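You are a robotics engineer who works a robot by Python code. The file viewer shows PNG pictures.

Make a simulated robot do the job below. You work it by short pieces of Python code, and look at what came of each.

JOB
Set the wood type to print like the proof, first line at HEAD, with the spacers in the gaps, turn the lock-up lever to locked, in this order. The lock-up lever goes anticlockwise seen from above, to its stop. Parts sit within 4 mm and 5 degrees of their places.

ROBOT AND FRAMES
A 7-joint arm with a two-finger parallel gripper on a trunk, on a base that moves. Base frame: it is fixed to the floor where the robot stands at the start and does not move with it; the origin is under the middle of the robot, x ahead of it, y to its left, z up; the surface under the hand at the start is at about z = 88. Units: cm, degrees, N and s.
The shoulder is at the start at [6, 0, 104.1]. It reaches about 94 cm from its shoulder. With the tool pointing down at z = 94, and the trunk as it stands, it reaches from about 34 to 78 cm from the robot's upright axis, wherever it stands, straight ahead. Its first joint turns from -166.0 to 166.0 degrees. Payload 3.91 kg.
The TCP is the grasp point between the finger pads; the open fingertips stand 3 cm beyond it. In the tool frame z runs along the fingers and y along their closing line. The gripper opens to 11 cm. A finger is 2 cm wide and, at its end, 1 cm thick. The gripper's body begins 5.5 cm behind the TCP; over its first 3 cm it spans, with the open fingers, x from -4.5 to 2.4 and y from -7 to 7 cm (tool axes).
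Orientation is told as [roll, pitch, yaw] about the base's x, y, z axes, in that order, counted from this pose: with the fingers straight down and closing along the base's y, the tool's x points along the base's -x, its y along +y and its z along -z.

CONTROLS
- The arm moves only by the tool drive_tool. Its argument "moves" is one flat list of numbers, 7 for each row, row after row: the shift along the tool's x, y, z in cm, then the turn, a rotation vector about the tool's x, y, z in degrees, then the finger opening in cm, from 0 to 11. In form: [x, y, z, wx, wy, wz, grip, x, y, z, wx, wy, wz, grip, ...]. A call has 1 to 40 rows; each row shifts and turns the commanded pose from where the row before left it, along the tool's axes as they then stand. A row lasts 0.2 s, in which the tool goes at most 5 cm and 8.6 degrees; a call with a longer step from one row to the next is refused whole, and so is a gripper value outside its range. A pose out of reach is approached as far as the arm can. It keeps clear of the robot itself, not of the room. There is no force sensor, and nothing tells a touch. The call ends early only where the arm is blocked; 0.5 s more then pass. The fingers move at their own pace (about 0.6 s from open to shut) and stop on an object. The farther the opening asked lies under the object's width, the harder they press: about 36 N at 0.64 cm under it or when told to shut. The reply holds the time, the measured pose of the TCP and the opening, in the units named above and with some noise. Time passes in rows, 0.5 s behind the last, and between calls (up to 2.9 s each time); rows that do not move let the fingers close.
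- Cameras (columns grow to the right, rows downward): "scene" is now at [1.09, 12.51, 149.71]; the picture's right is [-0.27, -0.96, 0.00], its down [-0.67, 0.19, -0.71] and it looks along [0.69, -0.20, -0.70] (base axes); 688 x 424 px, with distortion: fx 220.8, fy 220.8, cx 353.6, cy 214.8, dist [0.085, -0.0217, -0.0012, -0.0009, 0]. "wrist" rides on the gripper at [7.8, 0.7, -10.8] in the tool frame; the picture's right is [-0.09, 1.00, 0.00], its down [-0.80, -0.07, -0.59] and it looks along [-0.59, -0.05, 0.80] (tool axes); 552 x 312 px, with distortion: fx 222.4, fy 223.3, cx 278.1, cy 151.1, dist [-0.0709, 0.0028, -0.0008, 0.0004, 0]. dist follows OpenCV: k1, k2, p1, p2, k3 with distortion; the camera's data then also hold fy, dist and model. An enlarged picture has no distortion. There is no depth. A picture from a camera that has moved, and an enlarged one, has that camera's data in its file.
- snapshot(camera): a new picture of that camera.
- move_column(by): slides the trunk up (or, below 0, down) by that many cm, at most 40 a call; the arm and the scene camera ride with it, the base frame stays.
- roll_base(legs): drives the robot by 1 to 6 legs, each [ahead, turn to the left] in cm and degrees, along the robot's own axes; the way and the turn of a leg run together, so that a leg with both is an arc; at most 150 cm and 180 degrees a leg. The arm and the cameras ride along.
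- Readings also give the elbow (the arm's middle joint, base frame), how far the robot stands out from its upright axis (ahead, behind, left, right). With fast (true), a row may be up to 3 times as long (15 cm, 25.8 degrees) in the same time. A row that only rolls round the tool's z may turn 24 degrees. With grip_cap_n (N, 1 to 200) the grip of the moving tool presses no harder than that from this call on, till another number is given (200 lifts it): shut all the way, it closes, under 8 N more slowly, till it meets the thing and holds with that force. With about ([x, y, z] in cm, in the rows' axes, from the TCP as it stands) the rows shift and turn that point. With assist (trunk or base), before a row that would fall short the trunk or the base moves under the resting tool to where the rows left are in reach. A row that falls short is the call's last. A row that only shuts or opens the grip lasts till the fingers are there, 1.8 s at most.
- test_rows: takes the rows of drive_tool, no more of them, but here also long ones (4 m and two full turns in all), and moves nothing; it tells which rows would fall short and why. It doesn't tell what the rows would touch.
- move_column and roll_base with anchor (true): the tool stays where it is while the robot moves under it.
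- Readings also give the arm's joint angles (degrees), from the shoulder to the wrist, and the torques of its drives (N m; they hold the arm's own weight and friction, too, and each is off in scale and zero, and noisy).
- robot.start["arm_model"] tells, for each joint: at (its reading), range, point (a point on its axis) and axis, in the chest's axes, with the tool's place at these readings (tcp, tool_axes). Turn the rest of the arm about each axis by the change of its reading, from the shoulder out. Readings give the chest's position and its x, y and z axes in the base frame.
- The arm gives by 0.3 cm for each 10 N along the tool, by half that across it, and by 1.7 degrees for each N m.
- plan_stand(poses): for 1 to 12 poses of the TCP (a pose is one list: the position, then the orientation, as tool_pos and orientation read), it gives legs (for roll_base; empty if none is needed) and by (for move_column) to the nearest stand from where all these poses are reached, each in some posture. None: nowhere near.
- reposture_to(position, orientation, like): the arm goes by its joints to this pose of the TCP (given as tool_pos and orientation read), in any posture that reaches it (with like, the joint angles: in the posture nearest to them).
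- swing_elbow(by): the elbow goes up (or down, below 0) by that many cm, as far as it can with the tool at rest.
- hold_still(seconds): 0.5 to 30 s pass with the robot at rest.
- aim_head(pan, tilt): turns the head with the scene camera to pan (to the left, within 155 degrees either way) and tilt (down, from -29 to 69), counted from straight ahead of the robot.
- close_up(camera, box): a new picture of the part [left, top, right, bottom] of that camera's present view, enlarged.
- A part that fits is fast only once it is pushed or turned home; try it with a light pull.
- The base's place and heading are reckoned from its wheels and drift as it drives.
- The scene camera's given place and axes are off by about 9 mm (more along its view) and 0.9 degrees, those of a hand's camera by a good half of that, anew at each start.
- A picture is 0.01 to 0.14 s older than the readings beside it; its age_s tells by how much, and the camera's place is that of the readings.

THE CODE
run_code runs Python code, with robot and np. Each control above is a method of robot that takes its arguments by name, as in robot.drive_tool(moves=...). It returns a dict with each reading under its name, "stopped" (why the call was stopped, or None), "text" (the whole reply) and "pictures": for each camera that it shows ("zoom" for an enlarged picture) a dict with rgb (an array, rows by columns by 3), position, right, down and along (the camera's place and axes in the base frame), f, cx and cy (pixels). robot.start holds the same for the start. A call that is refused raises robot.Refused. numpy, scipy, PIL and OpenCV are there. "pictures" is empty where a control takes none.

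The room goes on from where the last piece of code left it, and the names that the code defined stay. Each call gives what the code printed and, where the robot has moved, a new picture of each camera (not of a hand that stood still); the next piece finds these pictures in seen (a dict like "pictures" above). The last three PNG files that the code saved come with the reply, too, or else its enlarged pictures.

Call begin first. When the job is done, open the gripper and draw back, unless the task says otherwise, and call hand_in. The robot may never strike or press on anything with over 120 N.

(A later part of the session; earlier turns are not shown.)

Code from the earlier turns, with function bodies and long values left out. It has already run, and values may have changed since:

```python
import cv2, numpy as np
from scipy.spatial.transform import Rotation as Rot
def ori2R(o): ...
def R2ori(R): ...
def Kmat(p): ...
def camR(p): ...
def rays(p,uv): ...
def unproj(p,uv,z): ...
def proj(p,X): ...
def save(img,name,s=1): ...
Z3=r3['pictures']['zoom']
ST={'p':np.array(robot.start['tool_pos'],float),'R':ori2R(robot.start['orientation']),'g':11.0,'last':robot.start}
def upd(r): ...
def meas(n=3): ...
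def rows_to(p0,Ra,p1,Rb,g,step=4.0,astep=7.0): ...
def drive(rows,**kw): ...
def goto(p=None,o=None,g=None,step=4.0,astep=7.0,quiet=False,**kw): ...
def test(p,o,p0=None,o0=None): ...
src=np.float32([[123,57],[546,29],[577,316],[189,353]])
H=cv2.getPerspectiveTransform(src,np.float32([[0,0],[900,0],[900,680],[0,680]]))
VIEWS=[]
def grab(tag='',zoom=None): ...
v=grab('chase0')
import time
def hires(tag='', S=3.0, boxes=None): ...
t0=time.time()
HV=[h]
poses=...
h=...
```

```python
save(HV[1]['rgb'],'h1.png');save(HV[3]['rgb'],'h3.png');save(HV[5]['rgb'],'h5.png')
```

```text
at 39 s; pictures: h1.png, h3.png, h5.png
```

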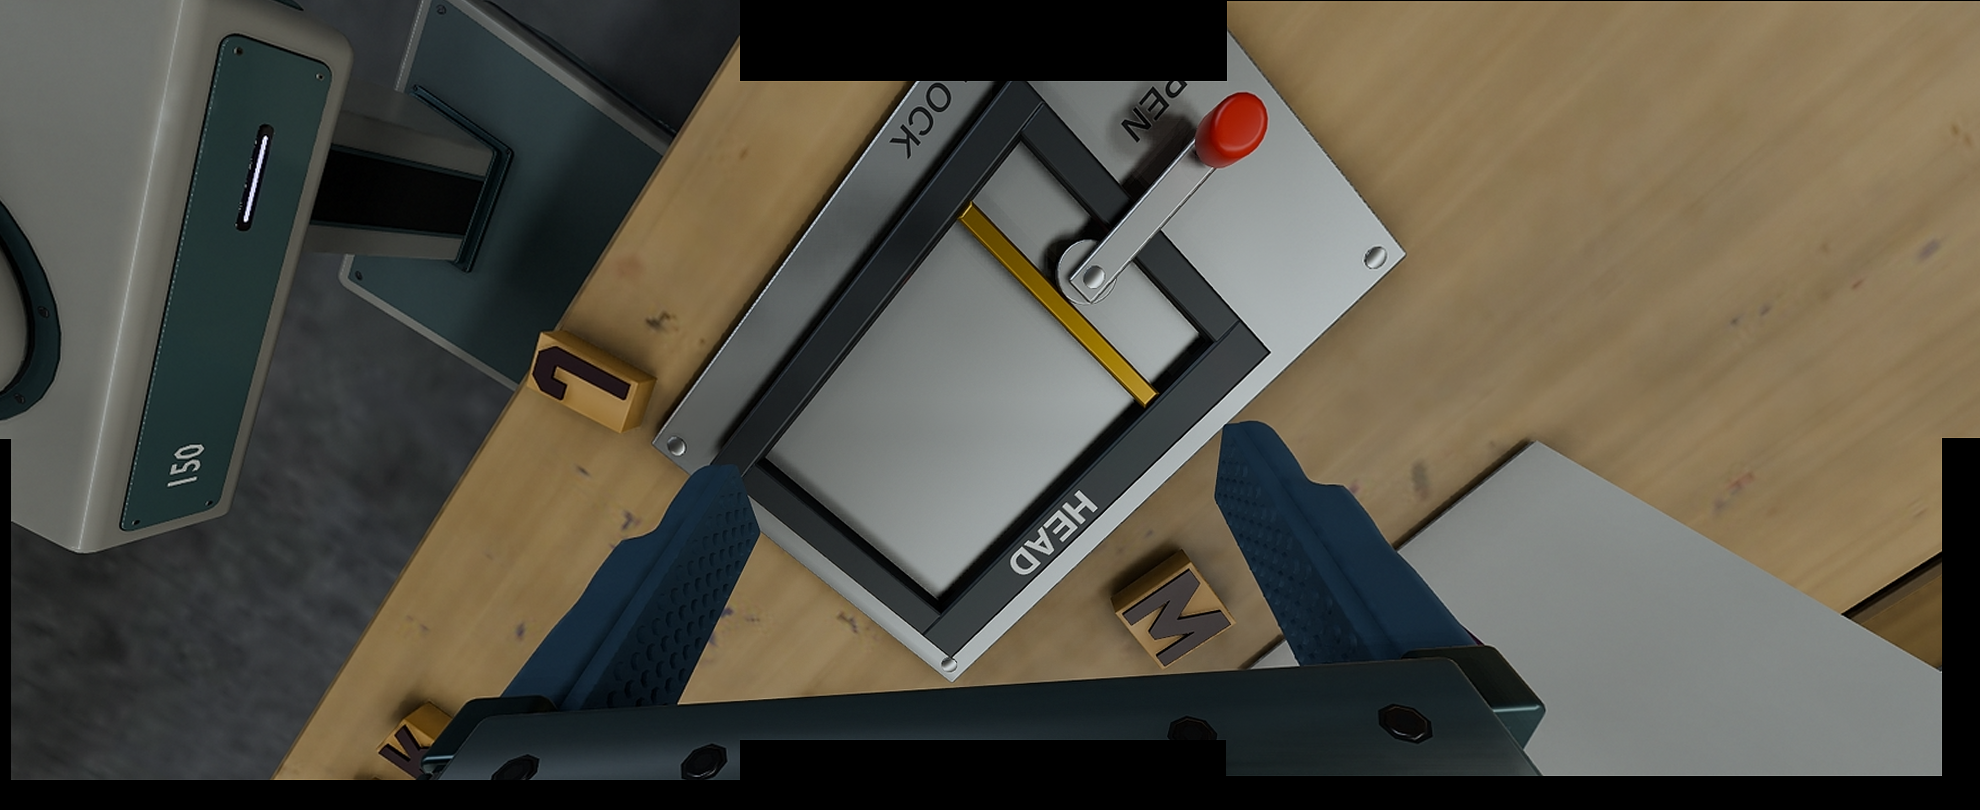

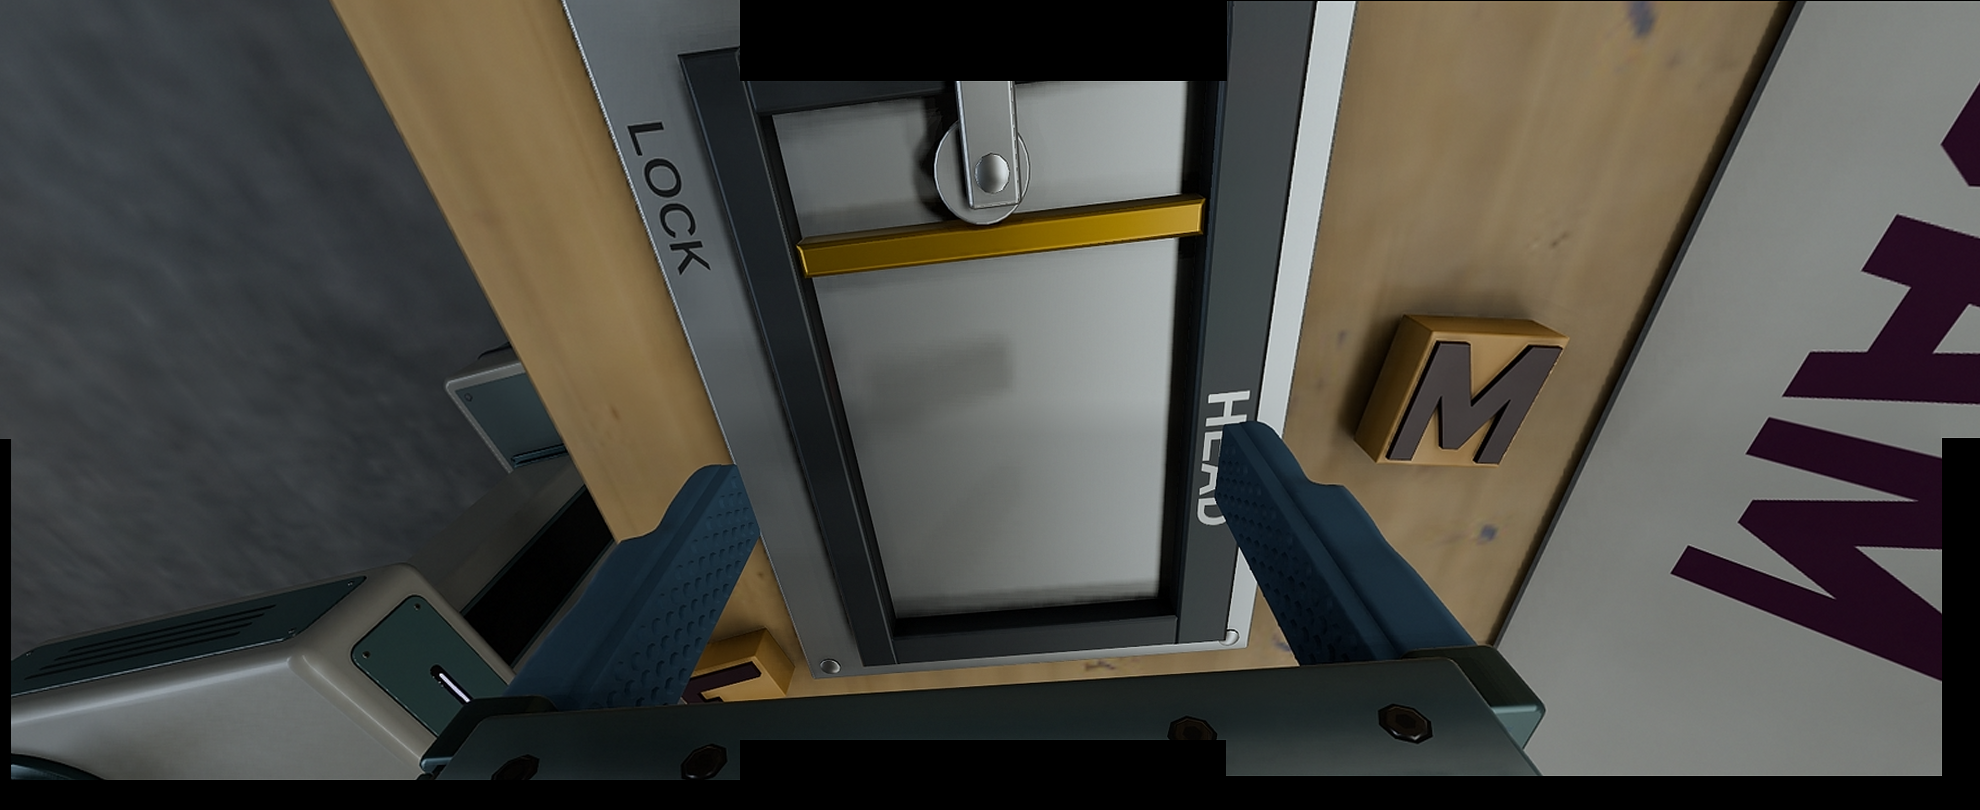

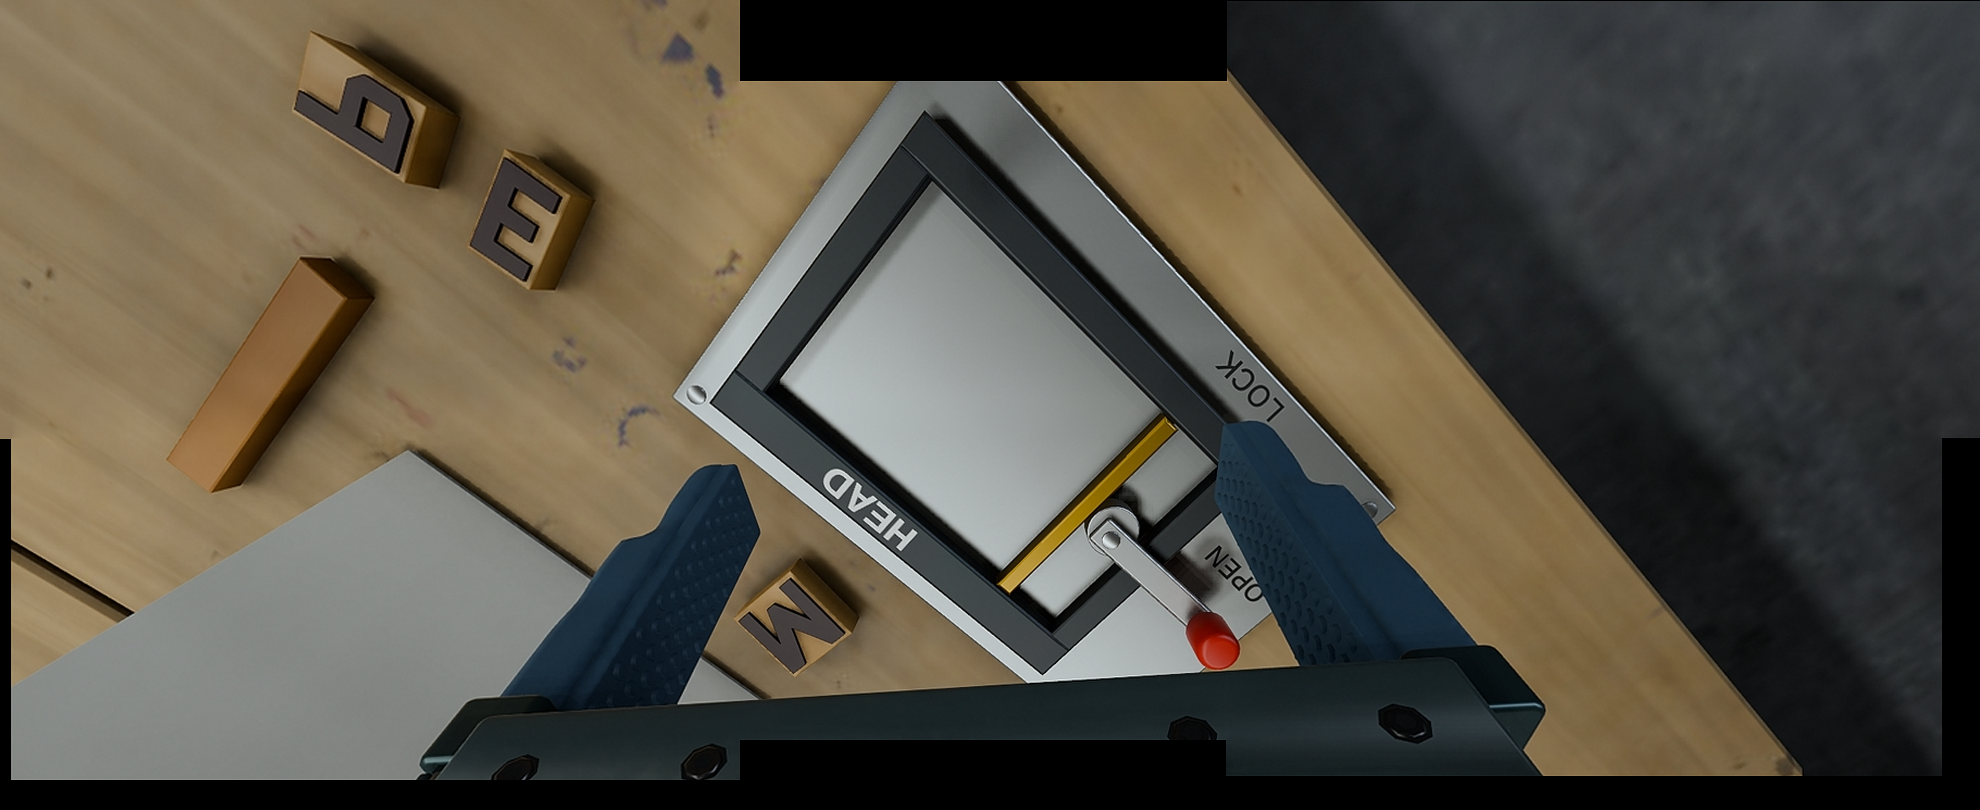

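```python
save(HV[6]['rgb'],'h6.png')
for h in HV:
    R=ori2R(h['to']); print(R.T@(np.array(h['position'])-h['tp']), Rot.from_matrix(R.T@camR(h).T).as_rotvec(degrees=True))
```

```text
[  7.95   0.84 -10.78] [-27.66 -30.11  91.53]
[  7.8    0.62 -10.69] [-27.66 -30.23  91.51]
[  7.75   0.37 -10.99] [-27.61 -30.19  91.52]
[  7.88   0.48 -10.67] [-27.48 -30.14  91.42]
[  7.78   0.84 -10.91] [-27.47 -30.02  91.47]
[  7.71   0.79 -10.66] [-27.51 -30.1   91.54]
[  7.74   0.85 -10.9 ] [-27.62 -30.06  91.49]
[  7.72   0.81 -10.92] [-27.56 -30.1   91.51]
at 39 s; pictures: h6.png
```

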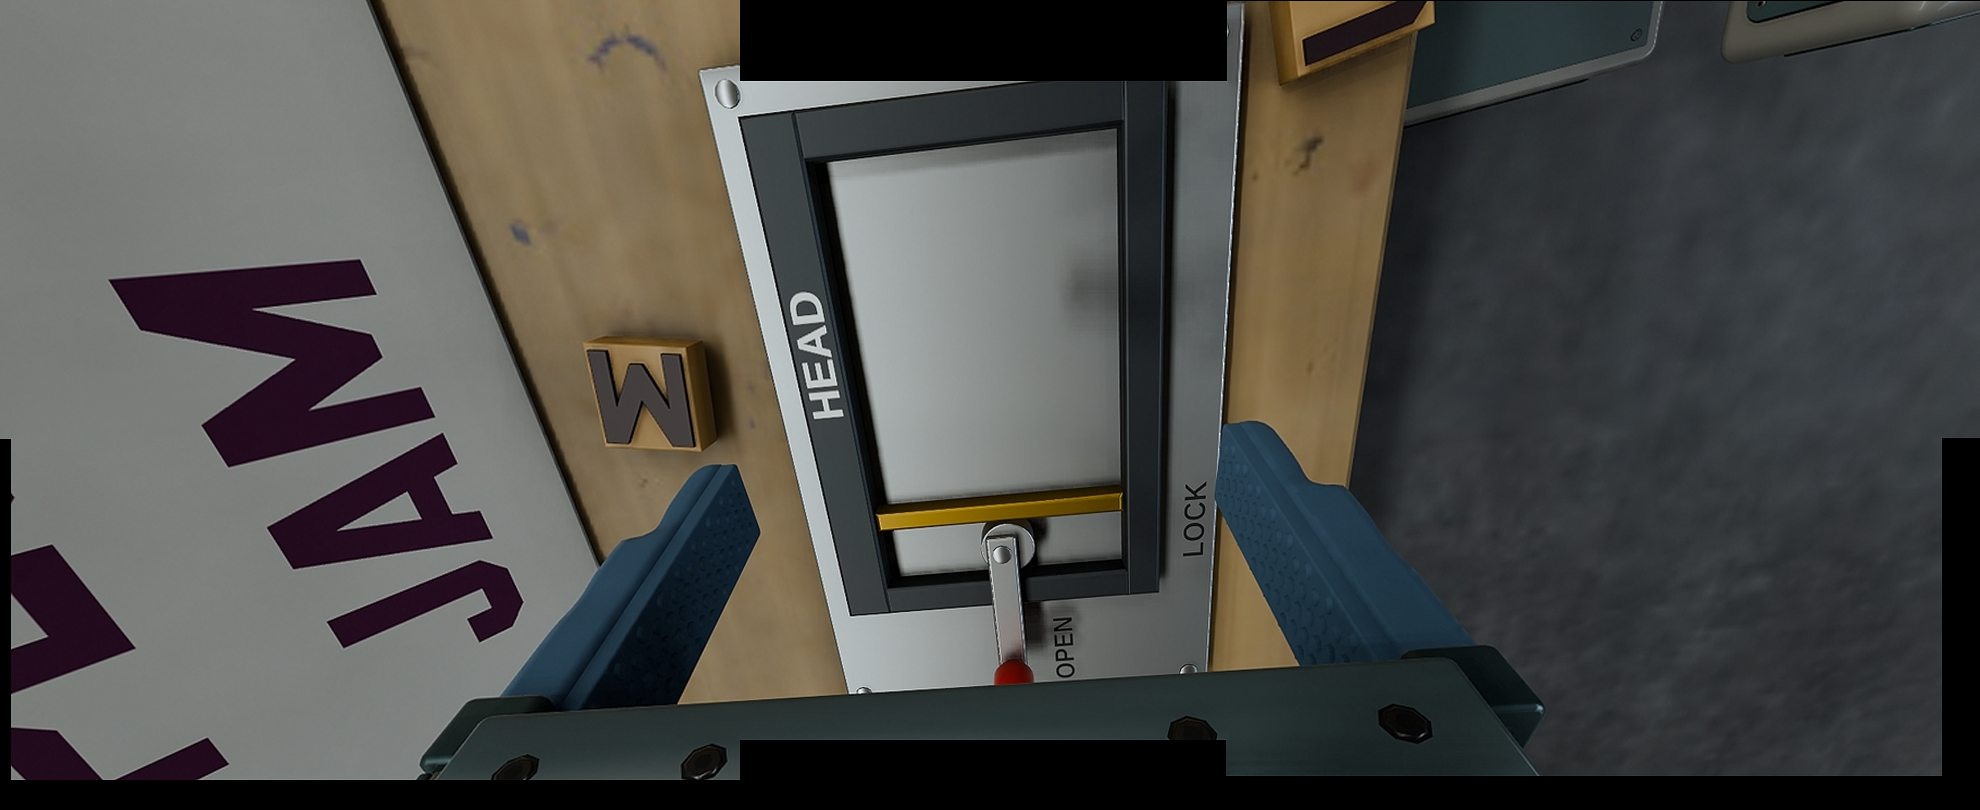

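```python
from scipy.optimize import least_squares
OBS={0:dict(sA=(788,253),sB=(1422,282),sC=(811,615),pv=(1197,490),pA=(769,228),pB=(1449,258),pC=(797,629),fA=(805,302),fB=(1291,323),fD=(1230,636)),
1:dict(sA=(677,446),sC=(949,664),pv=(1094,277),pA=(653,443),pC=(953,681),fD=(1270,352)),
2:dict(sA=(839,603),sC=(1186,577),pv=(980,158),pA=(823,616),pC=(1203,589),fA=(869,595)),
3:dict(sA=(830,666),sC=(1230,637),pv=(992,173),pA=(813,679),pC=(1247,647),fA=(864,666),fB=(679,55)),
4:dict(sA=(623,180),sB=(1503,77),sC=(745,653),pv=(1216,422),pA=(594,149),pB=(1540,37),pC=(734,671),fA=(650,239),fB=(1320,166)),
5:dict(sC=(696,394),pv=(1111,539),pC=(673,397),pB=(1395,510),fA=(925,111),fC=(710,403),fD=(1043,674)),
6:dict(sC=(727,93),pv=(1002,554),pC=(699,70),fC=(739,117),fD=(850,615),fB=(1158,592)),
7:dict(sA=(1327,32),sC=(646,115),pv=(1018,652),pC=(604,82),fC=(664,157),fA=(1259,86))}
names=sorted({k for o in OBS.values() for k in o})
tN=np.mean([ori2R(h['to']).T@(np.array(h['position'])-h['tp']) for h in HV],0)
RN=Rot.from_matrix(np.array([ori2R(h['to']).T@camR(h).T for h in HV])).mean().as_matrix()
def campose(h,x,mode):
    if mode=='cam':
        Rc=camR(h).T; pc=np.array(h['position'])
    else:
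        R=ori2R(h['to']); Rc=R@RN; pc=h['tp']+R@tN
    return pc+Rc@x[:3], Rc@Rot.from_rotvec(np.radians(x[3:6])).as_matrix()
def pin(h,pc,Rc,X):
    c=(np.atleast_2d(X)-pc)@Rc
    return c[:,:2]/c[:,2:]*h['f']+[h['cx'],h['cy']]
X0=np.array([np.mean([unproj(HV[i],o[n],89.5)[0] for i,o in OBS.items() if n in o],0) for n in names])
for mode in ('cam','tool'):
    def res(x):
        X=x[6:].reshape(-1,3); out=[]
        for i,o in OBS.items():
            pc,Rc=campose(HV[i],x,mode)
            out.append((pin(HV[i],pc,Rc,X[[names.index(n) for n in o]])-np.array(list(o.values()))).ravel())
        return np.concatenate(out)
    s=least_squares(res,np.r_[np.zeros(6),X0.ravel()])
    print(mode,'rms',np.sqrt(np.mean(s.fun**2)),s.x[:6])
    for n,X in zip(names,s.x[6:].reshape(-1,3)): print('  ',n,X)
    if mode=='cam': sc=s
    else: stl=s
```

```text
cam rms 1.2819419354405273 [ 0.31 -0.68  0.31 -0.31 -0.28  0.62]
   fA [46.43 16.57 89.58]
   fB [49.8  40.03 89.75]
   fC [63.3  14.12 89.89]
   fD [66.88 37.65 89.34]
   pA [43.05 15.41 88.66]
   pB [47.7  47.84 88.44]
   pC [64.72 11.98 88.32]
   pv [57.44 35.35 90.68]
   sA [44.15 15.88 88.37]
   sB [48.6  46.41 88.94]
   sC [63.86 13.   88.45]
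tool rms 1.2834619042210267 [ 0.17 -0.22  0.08 -0.04  0.24 -0.79]
   fA [46.96 16.33 90.27]
   fB [49.7  39.61 90.37]
   fC [63.87 14.34 90.11]
   fD [66.73 37.83 89.89]
   pA [43.66 15.09 89.34]
   pB [47.37 47.6  88.59]
   pC [65.21 12.26 88.9 ]
   pv [57.4  35.2  91.27]
   sA [44.73 15.58 89.07]
   sB [48.32 46.19 89.01]
   sC [64.33 13.26 89.06]
at 39 s; pictures: none, as the robot has not moved
```

```python
def model(q):
    ox,oy,th,zp,zf,zv,zs,pu0,pu1,pv0,pv1,fu,fv1,si,cu,cv=q
    # chase frame: u toward HEAD, v toward the lever; origin at the frame's outer near-right corner
    P=dict(pA=(pu0,pv0,zp),pB=(pu0,pv1,zp),pC=(pu1,pv0,zp),sA=(pu0+si,pv0+si,zs),sB=(pu0+si,pv1-si,zs),sC=(pu1-si,pv0+si,zs),
           fA=(0,0,zf),fB=(0,fv1,zf),fC=(fu,0,zf),fD=(fu,fv1,zf),pv=(cu,cv,zv))
    c,s_=np.cos(np.radians(th)),np.sin(np.radians(th))
    return {k:np.array([ox+c*u-s_*v,oy+s_*u+c*v,z]) for k,(u,v,z) in P.items()}
q0=[46.6,16.5,-8,88.6,89.8,91,88.7,-3,19,-1.6,31,17,23.6,1,8.5,20]
for mode in ('cam','tool'):
  for sp,sr in ((0.002,0.002),(0.1,0.08)):
    def res(x):
        M=model(x[6:22]); E=x[22:].reshape(-1,6); out=[]
        for i,o in OBS.items():
            pc,Rc=campose(HV[i],x,mode)
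            pc=pc+E[i,:3]; Rc=Rot.from_rotvec(np.radians(E[i,3:])).as_matrix()@Rc
            out.append((pin(HV[i],pc,Rc,np.array([M[n] for n in o]))-np.array(list(o.values()))).ravel()/0.7)
        out+= [(E[:,:3]/sp).ravel(),(E[:,3:]/sr).ravel(),x[:3]/0.4,x[3:6]/0.4]
        return np.concatenate(out)
    s=least_squares(res,np.r_[np.zeros(6),q0,np.zeros(48)],x_scale='jac')
    print(mode,sp,'cost',s.cost,'px rms',0.7*np.sqrt(np.mean(s.fun[:102]**2)),s.x[:6]); print('  ',s.x[6:22])
    if sp>0.01: print(s.x[22:].reshape(-1,6))
```

```text
cam 0.002 cost 313.13814855628146 px rms 1.6533895794244087 [ 0.4  -0.59  0.31 -0.21 -0.4   0.49]
   [46.46 16.59 -8.17 88.37 89.74 90.79 88.5  -3.18 18.74 -1.97 31.1  17.09
 23.65  0.98  8.2  20.1 ]
cam 0.1 cost 96.19480264856368 px rms 0.8679809676150859 [ 0.33 -0.21  0.17  0.14 -0.19  0.11]
   [46.64 16.59 -7.68 88.79 90.17 91.21 88.93 -3.19 18.61 -1.99 30.88 16.97
 23.45  0.99  8.18 19.92]
[[ 0.01 -0.06  0.06 -0.01 -0.   -0.03]
 [ 0.   -0.01  0.02 -0.01 -0.02  0.02]
 [ 0.02  0.04 -0.1   0.04 -0.02  0.07]
 [ 0.1  -0.03 -0.   -0.04 -0.06 -0.07]
 [-0.1  -0.08 -0.01 -0.06  0.04 -0.01]
 [-0.03  0.04  0.05  0.03 -0.    0.03]
 [-0.01  0.05 -0.    0.01 -0.01  0.05]
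 [ 0.01  0.04 -0.01 -0.02  0.   -0.06]]
tool 0.002 cost 301.79006036160365 px rms 1.6001488771845467 [ 0.25 -0.14  0.03  0.04  0.05 -0.55]
   [46.91 16.39 -7.   89.   90.36 91.34 89.1  -3.15 18.59 -1.96 30.81 16.96
 23.46  0.97  8.17 19.94]
tool 0.1 cost 96.83110949188631 px rms 0.8700101728680312 [ 0.26  0.03 -0.05  0.19 -0.08 -0.1 ]
   [46.88 16.49 -7.44 89.14 90.52 91.55 89.28 -3.18 18.58 -1.98 30.83 16.95
 23.42  0.99  8.17 19.89]
[[-0.04  0.03  0.07  0.03  0.   -0.05]
 [ 0.05 -0.07 -0.07 -0.03 -0.04  0.01]
 [-0.07 -0.01  0.05 -0.01  0.02  0.05]
 [ 0.08  0.03 -0.14  0.01 -0.04 -0.03]
 [-0.04  0.01  0.08 -0.03  0.04  0.03]
 [ 0.01 -0.01 -0.1  -0.   -0.01  0.01]
 [-0.04  0.    0.05 -0.   -0.    0.05]
 [ 0.05  0.02  0.06 -0.02 -0.01 -0.07]]
at 39 s; pictures: none, as the robot has not moved
```

```python
XC=np.array([0.3,-0.1,0.06,0.16,-0.13,0.0])
def cpose(h):
    pc,Rc=campose(h,XC,'cam'); pt,Rt=campose(h,XC,'tool')
    return (pc+pt)/2,Rot.from_matrix(np.array([Rc,Rt])).mean().as_matrix()
def ortho(h,c,z,size=(20,20),ppc=30,th=0,pose=None):
    # picture from above: up = direction th, centre c
    pc,Rc=cpose(h) if pose is None else pose
    Wp,Hp=int(size[0]*ppc),int(size[1]*ppc)
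    jj,ii=np.meshgrid(np.arange(Wp),np.arange(Hp))
    u=(Hp/2-ii)/ppc; v=(Wp/2-jj)/ppc
    cs,sn=np.cos(np.radians(th)),np.sin(np.radians(th))
    X=np.stack([c[0]+cs*u-sn*v,c[1]+sn*u+cs*v,np.full(u.shape,z)],-1).reshape(-1,3)
    uv=pin(h,pc,Rc,X).reshape(Hp,Wp,2).astype(np.float32)
    return cv2.remap(h['rgb'],uv[...,0],uv[...,1],cv2.INTER_CUBIC)
def unp(h,uv,z,pose=None):
    pc,Rc=cpose(h) if pose is None else pose
    uv=np.atleast_2d(np.array(uv,float))
    r=np.c_[(uv-[h['cx'],h['cy']])/h['f'],np.ones(len(uv))]@Rc.T
    return pc+r*((z-pc[2])/r[:,2])[:,None]
goto([56,20,110],[0,10,40])
SV=[]
for p,o in [([68,-4,106],[0,15,0]),([57,-27,106],[0,15,0]),([42,-24,106],[0,15,0])]:
    goto(p,o); robot.hold_still(seconds=1.0); SV.append(hires())
for i,h in enumerate(SV): save(h['rgb'],'s%d.png'%i)
```

```text
cmd [ 56.  20. 110.] [ 0. 10. 40.] | got [56.05, 20.12, 110.05] [0.3, 9.9, 39.8] w 11.03 t 40.6
cmd [ 68.  -4. 106.] [ 0. 15.  0.] | got [67.71, -3.77, 105.85] [0.3, 15.2, -0.1] w 11.03 t 42.5
cmd [ 57. -27. 106.] [ 0. 15.  0.] | got [56.74, -26.95, 106.0] [0.2, 15.0, 0.1] w 11.03 t 46.4
cmd [ 42. -24. 106.] [ 0. 15.  0.] | got [41.91, -23.81, 105.88] [0.1, 15.0, 0.0] w 11.03 t 49.7
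at 52 s; pictures: scene, wrist, s0.png, s1.png, s2.png
```

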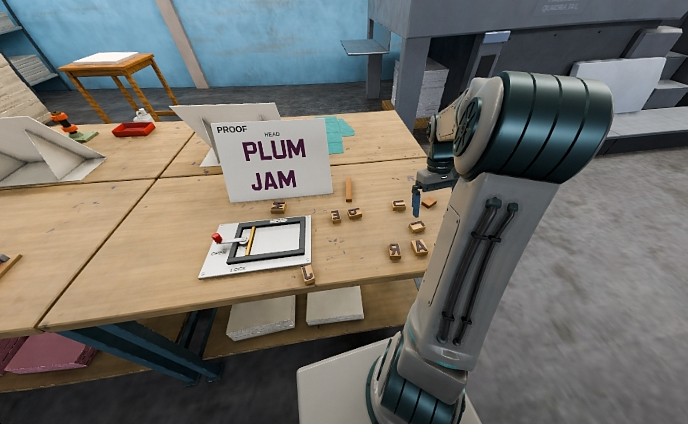

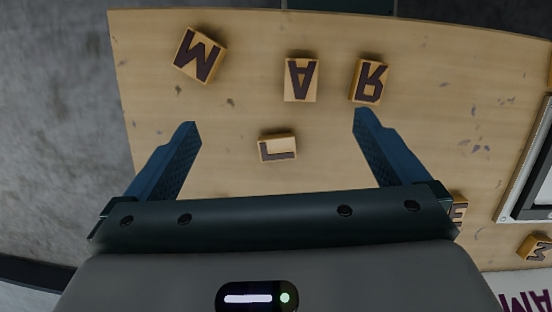

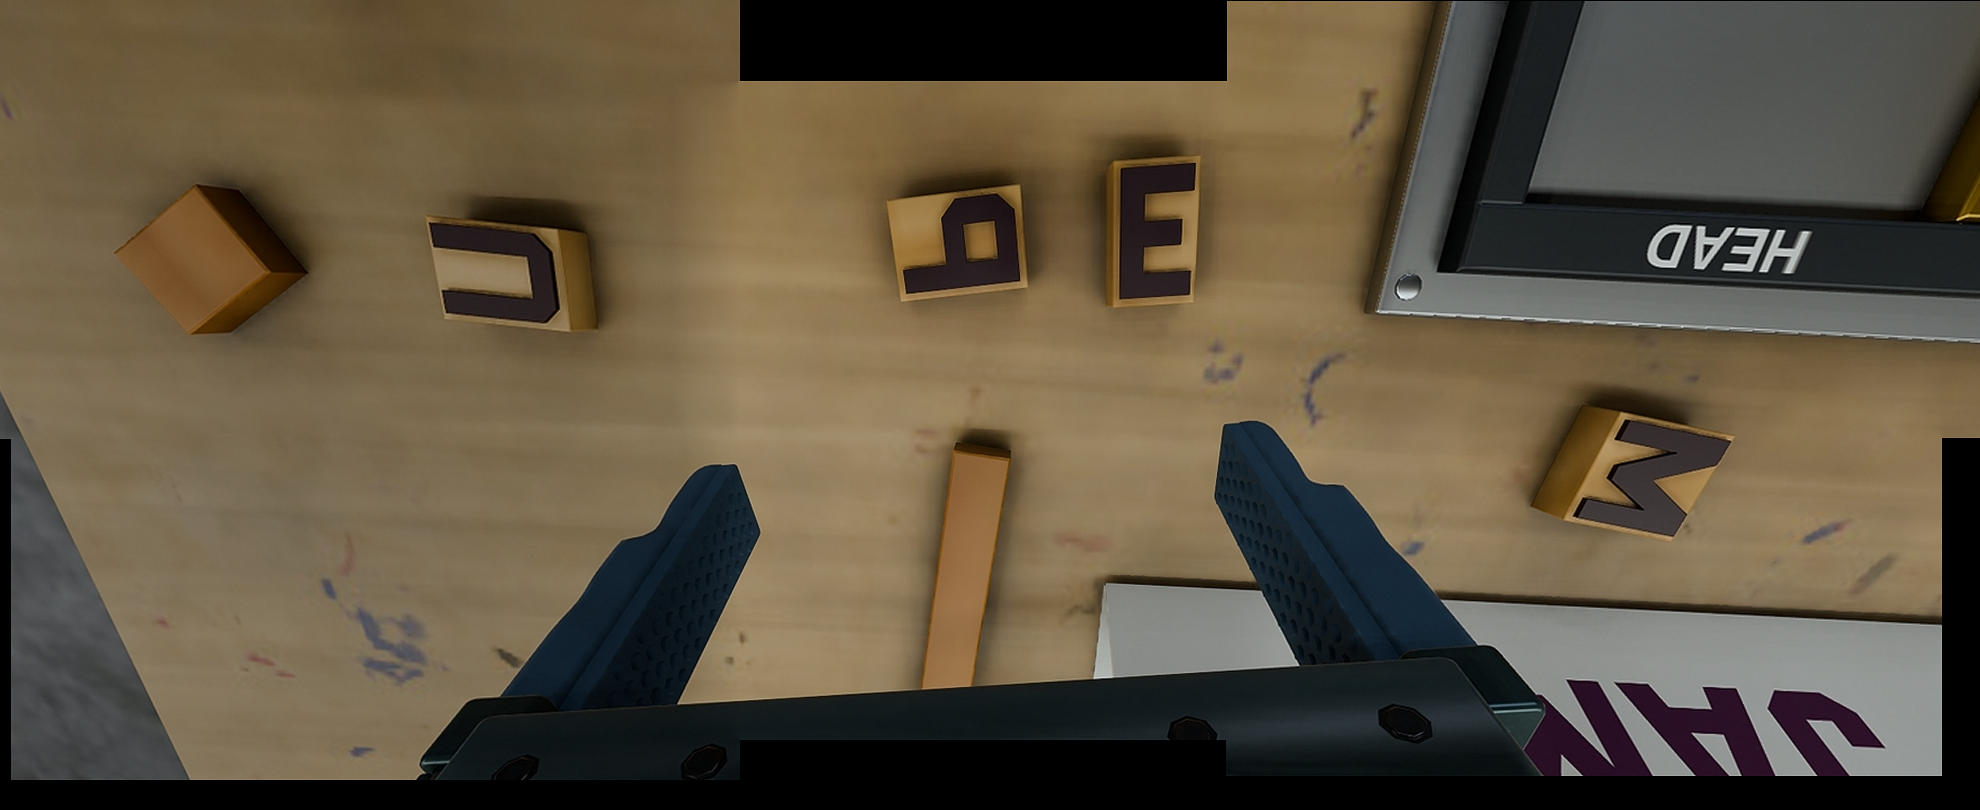

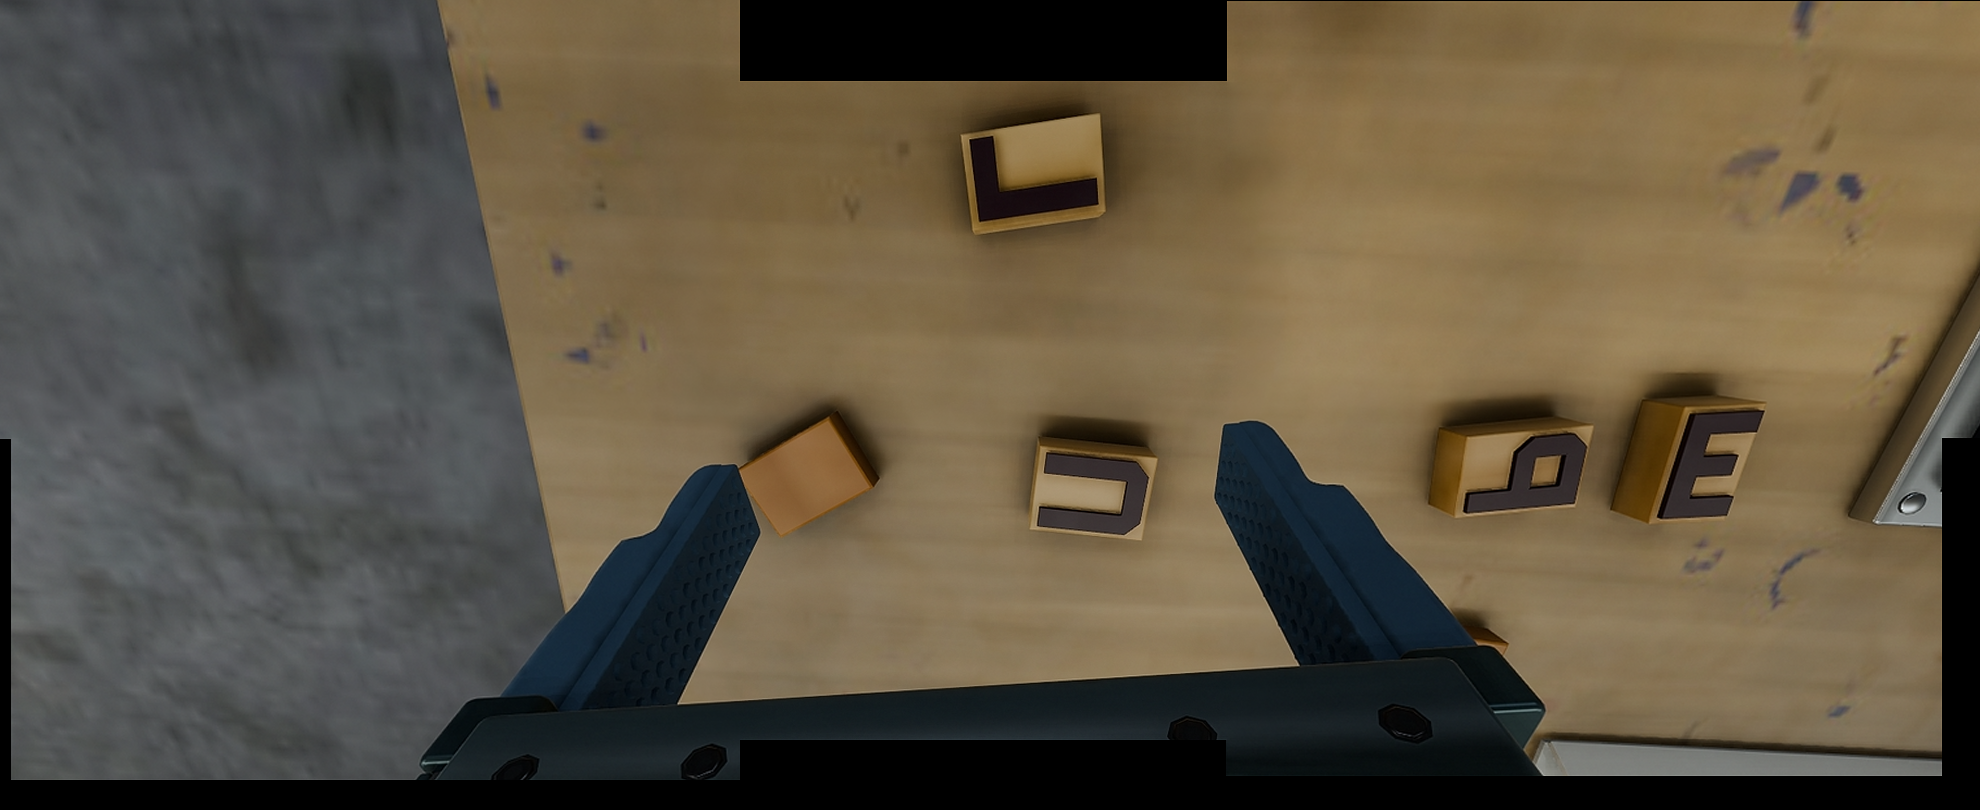

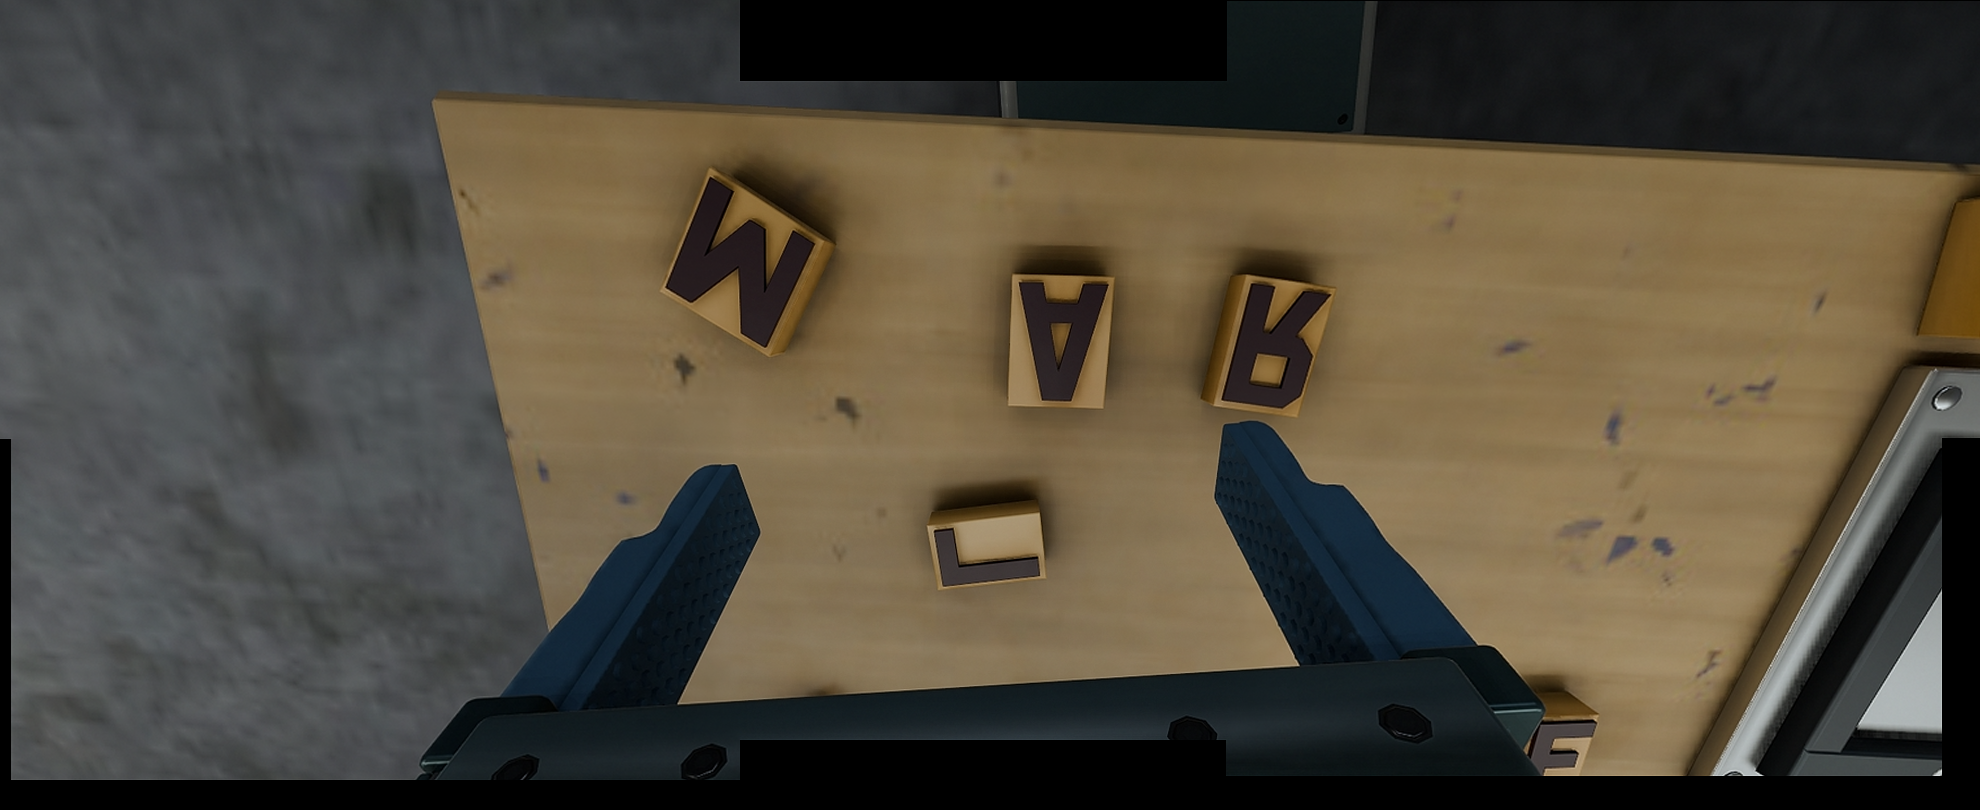

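```python
def tri(obs):
    A=np.zeros((3,3));b=np.zeros(3);L=[]
    for h,uv in obs:
        pc,Rc=cpose(h); d=Rc@np.r_[(np.array(uv,float)-[h['cx'],h['cy']])/h['f'],1]; d/=np.linalg.norm(d)
        M=np.eye(3)-np.outer(d,d); A+=M; b+=M@pc; L.append((M,pc))
    X=np.linalg.solve(A,b); return X,max(np.linalg.norm(M@(X-pc)) for M,pc in L)
s0,s1,s2=SV
def show(n,ha,A,hb,B):
    P=[tri([(ha,a),(hb,b)]) for a,b in zip(A,B)]
    X=np.array([p[0] for p in P]); print(n,X.tolist() and np.round(X,2).tolist(),np.round([p[1] for p in P],2),'sides',np.linalg.norm(X-np.roll(X,-1,0),axis=1))
show('P',s0,[(887,201),(1020,185),(1027,287),(902,301)],s1,[(1464,434),(1593,425),(1577,506),(1455,516)])
show('U',s0,[(426,215),(557,230),(571,331),(445,318)],s1,[(1037,447),(1157,457),(1142,540),(1031,529)])
show('L',s1,[(961,134),(1100,114),(1105,211),(973,229)],s2,[(927,525),(1040,513),(1046,578),(939,589)])
show('Q',s0,[(115,251),(197,185),(268,272),(192,334)],s1,[(740,470),(829,419),(872,486),(781,534)])
show('Qb',s0,[(237,188),(308,272)],s1,[(836,411),(879,481)])
show('Pface',s0,[(904,270),(907,294),(1020,281)],s1,[(1469,493),(1466,512),(1574,502)])
show('stain',s0,[(1413,548),(1364,120)],s1,[(1838,711),(1893,356)])
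show('Rg',s0,[(956,450),(1010,458)],HV[5],[(300,258),(347,297)])
show('M1',HV[2],[(1316,291),(1426,298),(1389,408),(1289,405)],HV[6],[(703,451),(604,445),(584,345),(686,346)])
def rect(h,C,z):
    X=unp(h,C,z)[:,:2]; e=np.roll(X,-1,0)-X
    return X.mean(0),np.linalg.norm(e,axis=1),np.degrees(np.arctan2(e[:,1],e[:,0]))
for n,h,C,z in [('P',s0,[(887,201),(1020,185),(1027,287),(902,301)],90.2),('U',s1,[(1037,447),(1157,457),(1142,540),(1031,529)],90.2),('L',s1,[(961,134),(1100,114),(1105,211),(973,229)],90.2),
  ('A',s2,[(1013,275),(1114,277),(1103,408),(1008,405)],90.2),('M2',s2,[(711,169),(821,236),(772,356),(661,290)],90.2),('M1',HV[2],[(1316,291),(1426,298),(1389,408),(1289,405)],90.2),
  ('Q',s1,[(740,470),(829,419),(872,486),(781,534)],89.8),('Rg',HV[5],[(300,258),(347,297),(212,492),(166,459)],89.8),('J',HV[1],[(541,333),(641,379),(622,432),(524,383)],90.2)]:
    print(n,*rect(h,C,z))
```

```text
P [[59.18, -7.07, 89.46], [59.15, -1.96, 89.67], [62.7, -1.92, 89.78], [62.8, -6.95, 89.62]] [0.05 0.01 0.05 0.04] sides [5.12 3.56 5.04 3.63]
U [[58.15, -25.16, 89.61], [59.07, -20.06, 89.7], [62.8, -20.71, 89.71], [61.86, -25.68, 89.8]] [0.04 0.04 0.01 0.01] sides [5.17 3.79 5.06 3.75]
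L [[46.34, -27.2, 89.76], [46.17, -22.09, 89.77], [49.34, -22.0, 89.78], [49.52, -27.04, 89.77]] [0.06 0.07 0.06 0.08] sides [5.11 3.17 5.05 3.18]
Q [[58.21, -38.37, 89.51], [56.27, -34.04, 89.31], [59.47, -32.67, 89.33], [61.48, -37.31, 89.13]] [0.03 0.04 0.05 0.06] sides [4.75 3.48 5.07 3.46]
Qb [[56.17, -34.09, 87.77], [59.53, -32.59, 87.79]] [0.04 0.07] sides [3.68 3.68]
Pface [[61.69, -6.69, 89.87], [62.56, -6.68, 89.88], [62.46, -2.18, 89.89]] [0.03 0.04 0.05] sides [0.87 4.5  4.58]
stain [[76.08, 16.02, 87.48], [57.75, 11.66, 87.56]] [0.01 0.1 ] sides [18.84 18.84]
Rg [[68.98, -5.42, 89.84], [69.55, -3.13, 89.69]] [0.01 0.01] sides [2.36 2.36]
M1 [[70.97, 26.94, 89.9], [75.76, 25.54, 89.84], [74.14, 20.9, 90.17], [69.6, 22.03, 90.0]] [0.01 0.01 0.01 0.  ] sides [4.98 4.93 4.69 5.1 ]
P [61.03 -4.45] [5.   3.52 4.94 3.53] [  90.96    0.42  -89.01 -178.5 ]
U [ 60.32 -22.95] [5.11 3.76 4.96 3.68] [  80.55   -9.88 -100.45  172.4 ]
L [ 47.89 -24.67] [5.02 3.12 4.99 3.13] [  91.89    1.91  -88.02 -177.45]
A [ 39.   -20.84] [3.91 5.02 3.94 4.98] [ 83.95  -6.32 -96.56 173.36]
M2 [ 35.03 -33.02] [4.51 5.04 4.82 4.94] [  54.96  -33.61 -126.22  142.86]
M1 [72.52 23.9 ] [4.92 4.92 4.76 5.07] [ -16.26 -106.81  165.53   74.98]
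Q [ 58.71 -35.43] [4.7  3.37 4.87 3.32] [ 113.61   24.45  -67.01 -158.5 ]
Rg [76.59 -6.06] [ 2.45 15.16  2.56 15.15] [  78.51  -13.6  -101.72  166.  ]
J [39.34 16.49] [5.13 3.11 5.22 2.86] [   9.5   -84.46 -173.39   93.51]
at 52 s; pictures: none, as the robot has not moved
```

```python
goto([50,-5,108],[0,0,0])
FV=[]
for g in (11,7,4,1.5):
    goto(g=g,quiet=True); robot.hold_still(seconds=1.0)
    h=hires(S=6,boxes=[[x,95,x+92,147] for x in (170,235,300)]+[[x,135,x+92,187] for x in (170,235,300)]); FV.append(h); print(h['w'])
goto(g=11)
im=np.vstack([h['rgb'][720:1200,1280:2680] for h in FV[:2]]); save(im,'f0.png')
im=np.vstack([h['rgb'][720:1200,1280:2680] for h in FV[2:]]); save(im,'f1.png')
```

```text
cmd [ 50.  -5. 108.] [0. 0. 0.] | got [49.87, -4.83, 108.22] [0.2, 0.2, -0.2] w 11.03 t 53.3
11.03
6.97
3.98
1.5
cmd [ 50.  -5. 108.] [0. 0. 0.] | got [50.02, -4.82, 108.16] [0.3, 0.2, -0.2] w 10.99 t 64.4
at 64 s; pictures: scene, wrist, f0.png, f1.png
```

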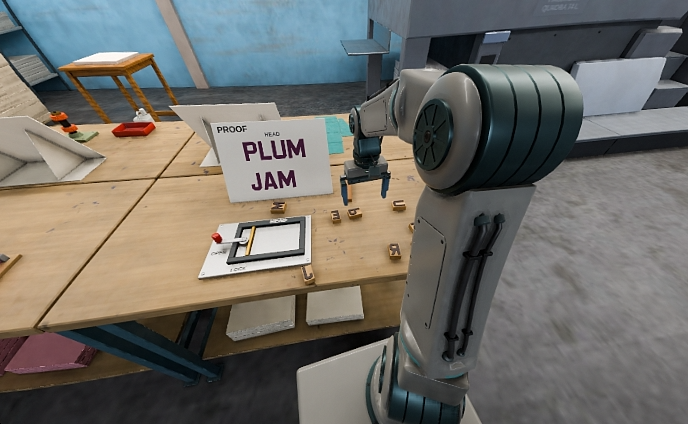

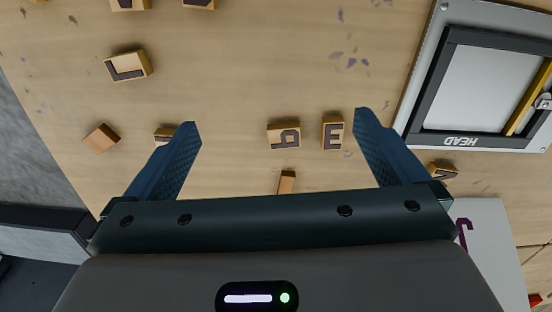

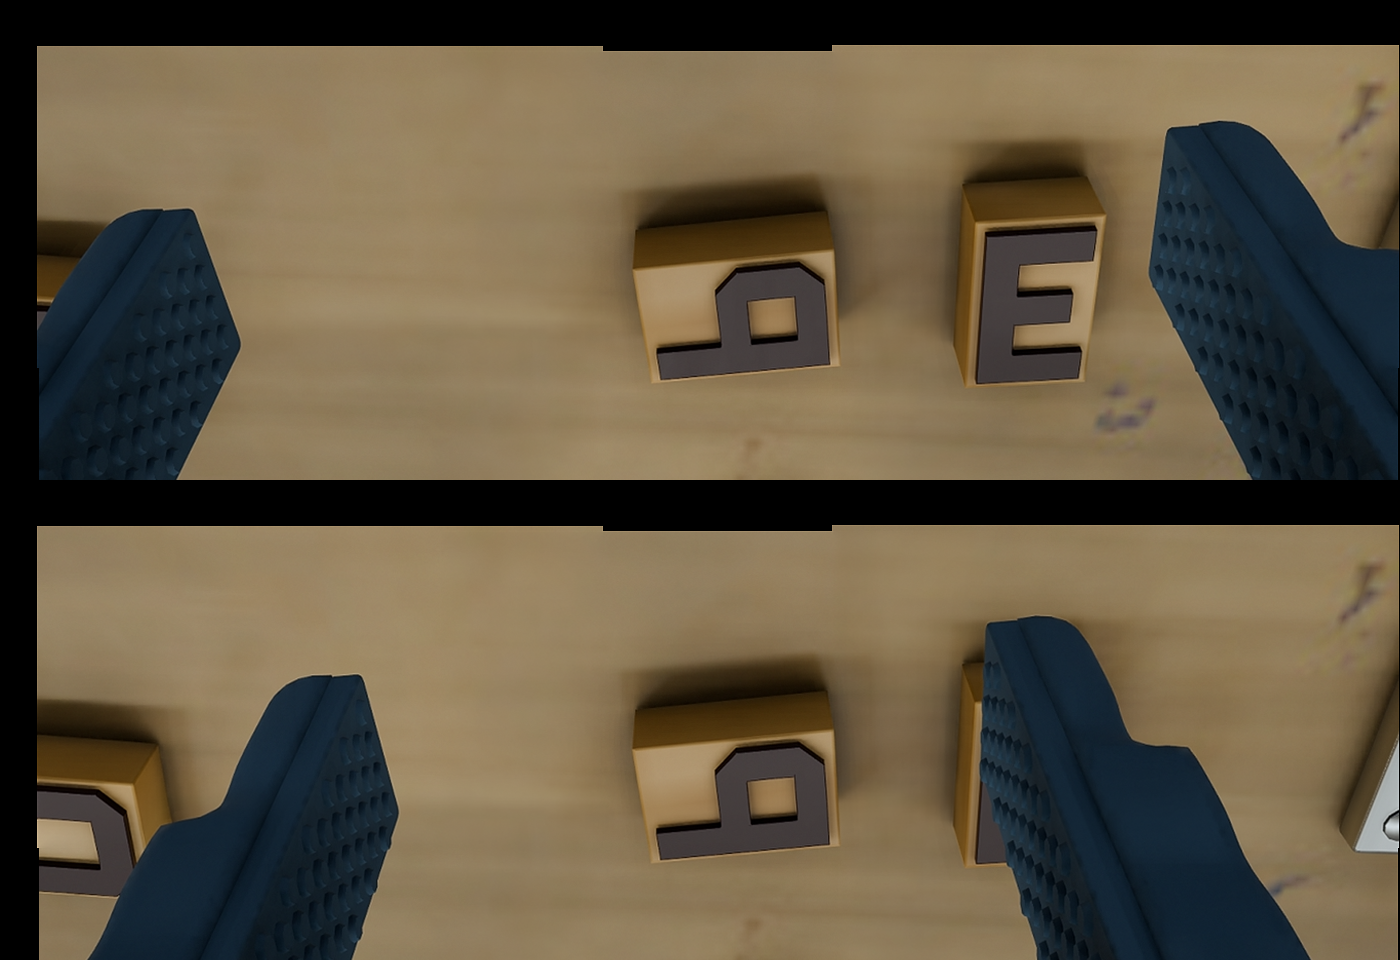

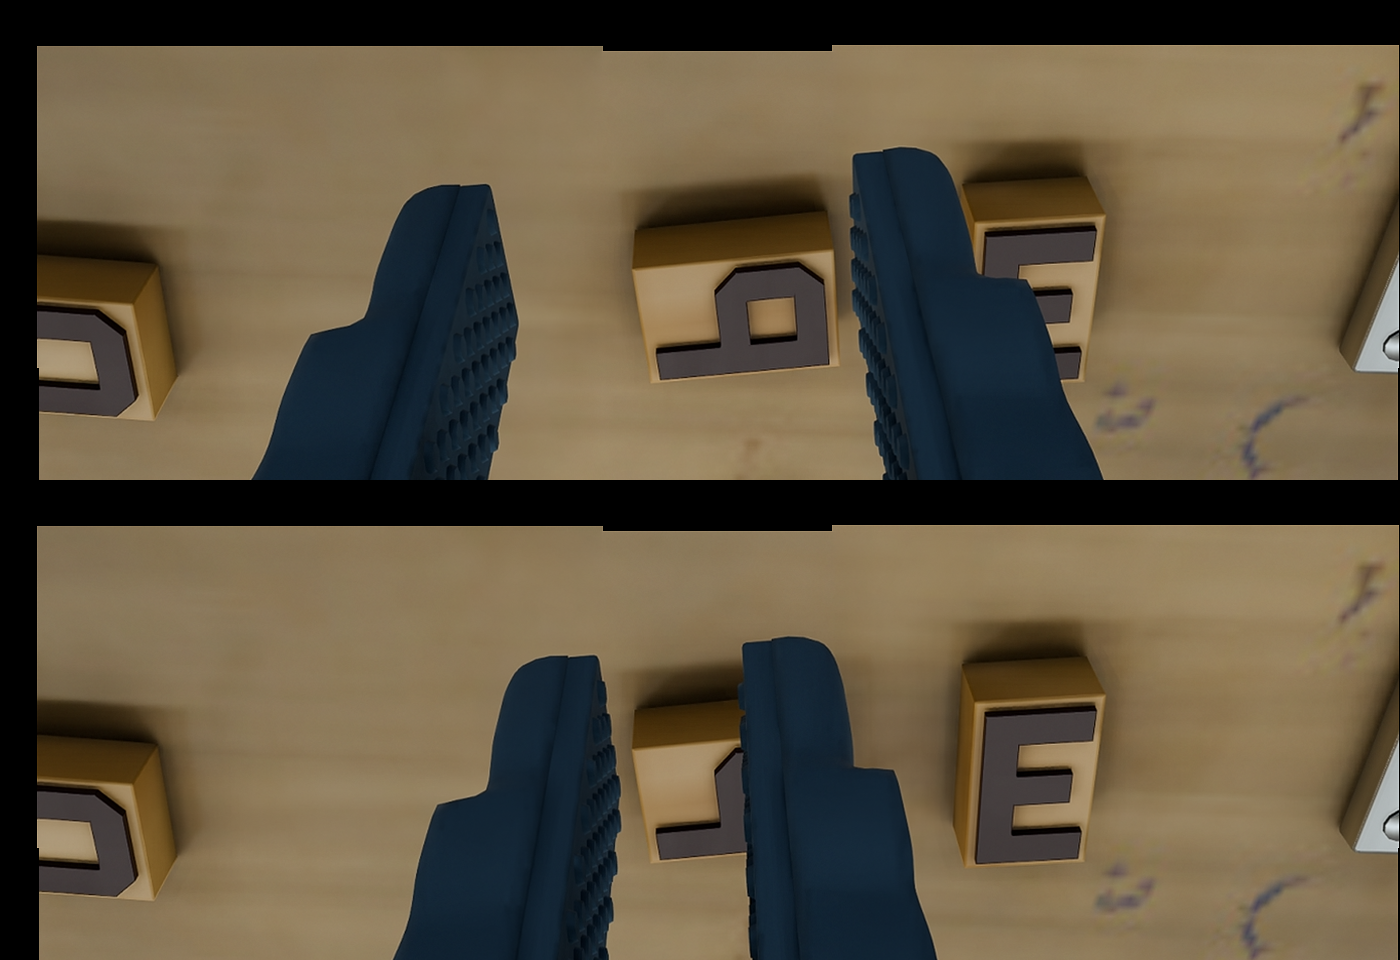

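```python
AV=HV+SV
# mask of gripper / empty area in the S=3 mosaic
gm=np.full(HV[0]['rgb'].shape[:2],255,np.uint8)
cv2.fillPoly(gm,[np.array([(400,815),(405,750),(460,690),(495,685),(615,532),(650,522),(695,455),(745,455),(770,532),(690,698),(1285,660),(1205,500),(1215,415),(1275,412),(1318,475),(1352,478),(1490,638),(1555,700),(1560,815)],np.int32)],0)
gm[cv2.dilate((HV[0]['rgb'].max(2)==0).astype(np.uint8),np.ones((1,1)))>0]=gm[cv2.dilate((HV[0]['rgb'].max(2)==0).astype(np.uint8),np.ones((1,1)))>0]
gm[:85,735:1232]=0; gm[735:,:]=0; gm[:3]=0; gm[:,:15]=0; gm[:,1938:]=0
def omask(h,*a,**k):
    hh=dict(h); hh['rgb']=gm; return ortho(hh,*a,**k)>250
acc=[];
for h in AV:
    o=ortho(h,(56,4),87.7,(90,60),16).astype(float); m=omask(h,(56,4),87.7,(90,60),16); o[~m]=np.nan; acc.append(o)
import warnings; warnings.simplefilter('ignore')
mo=np.nan_to_num(np.nanmedian(np.array(acc),0)).astype(np.uint8)
for x in range(30,90,10): cv2.putText(mo,str(x),(5,int((86-x)*16)+5),0,0.5,(255,255,0),1); cv2.line(mo,(30,int((86-x)*16)),(45,int((86-x)*16)),(255,255,0))
for y in range(-40,50,10): cv2.putText(mo,str(y),(int((49-y)*16)-10,950),0,0.5,(255,255,0),1)
save(mo,'mo.png')
```

```text
at 64 s; pictures: mo.png
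```

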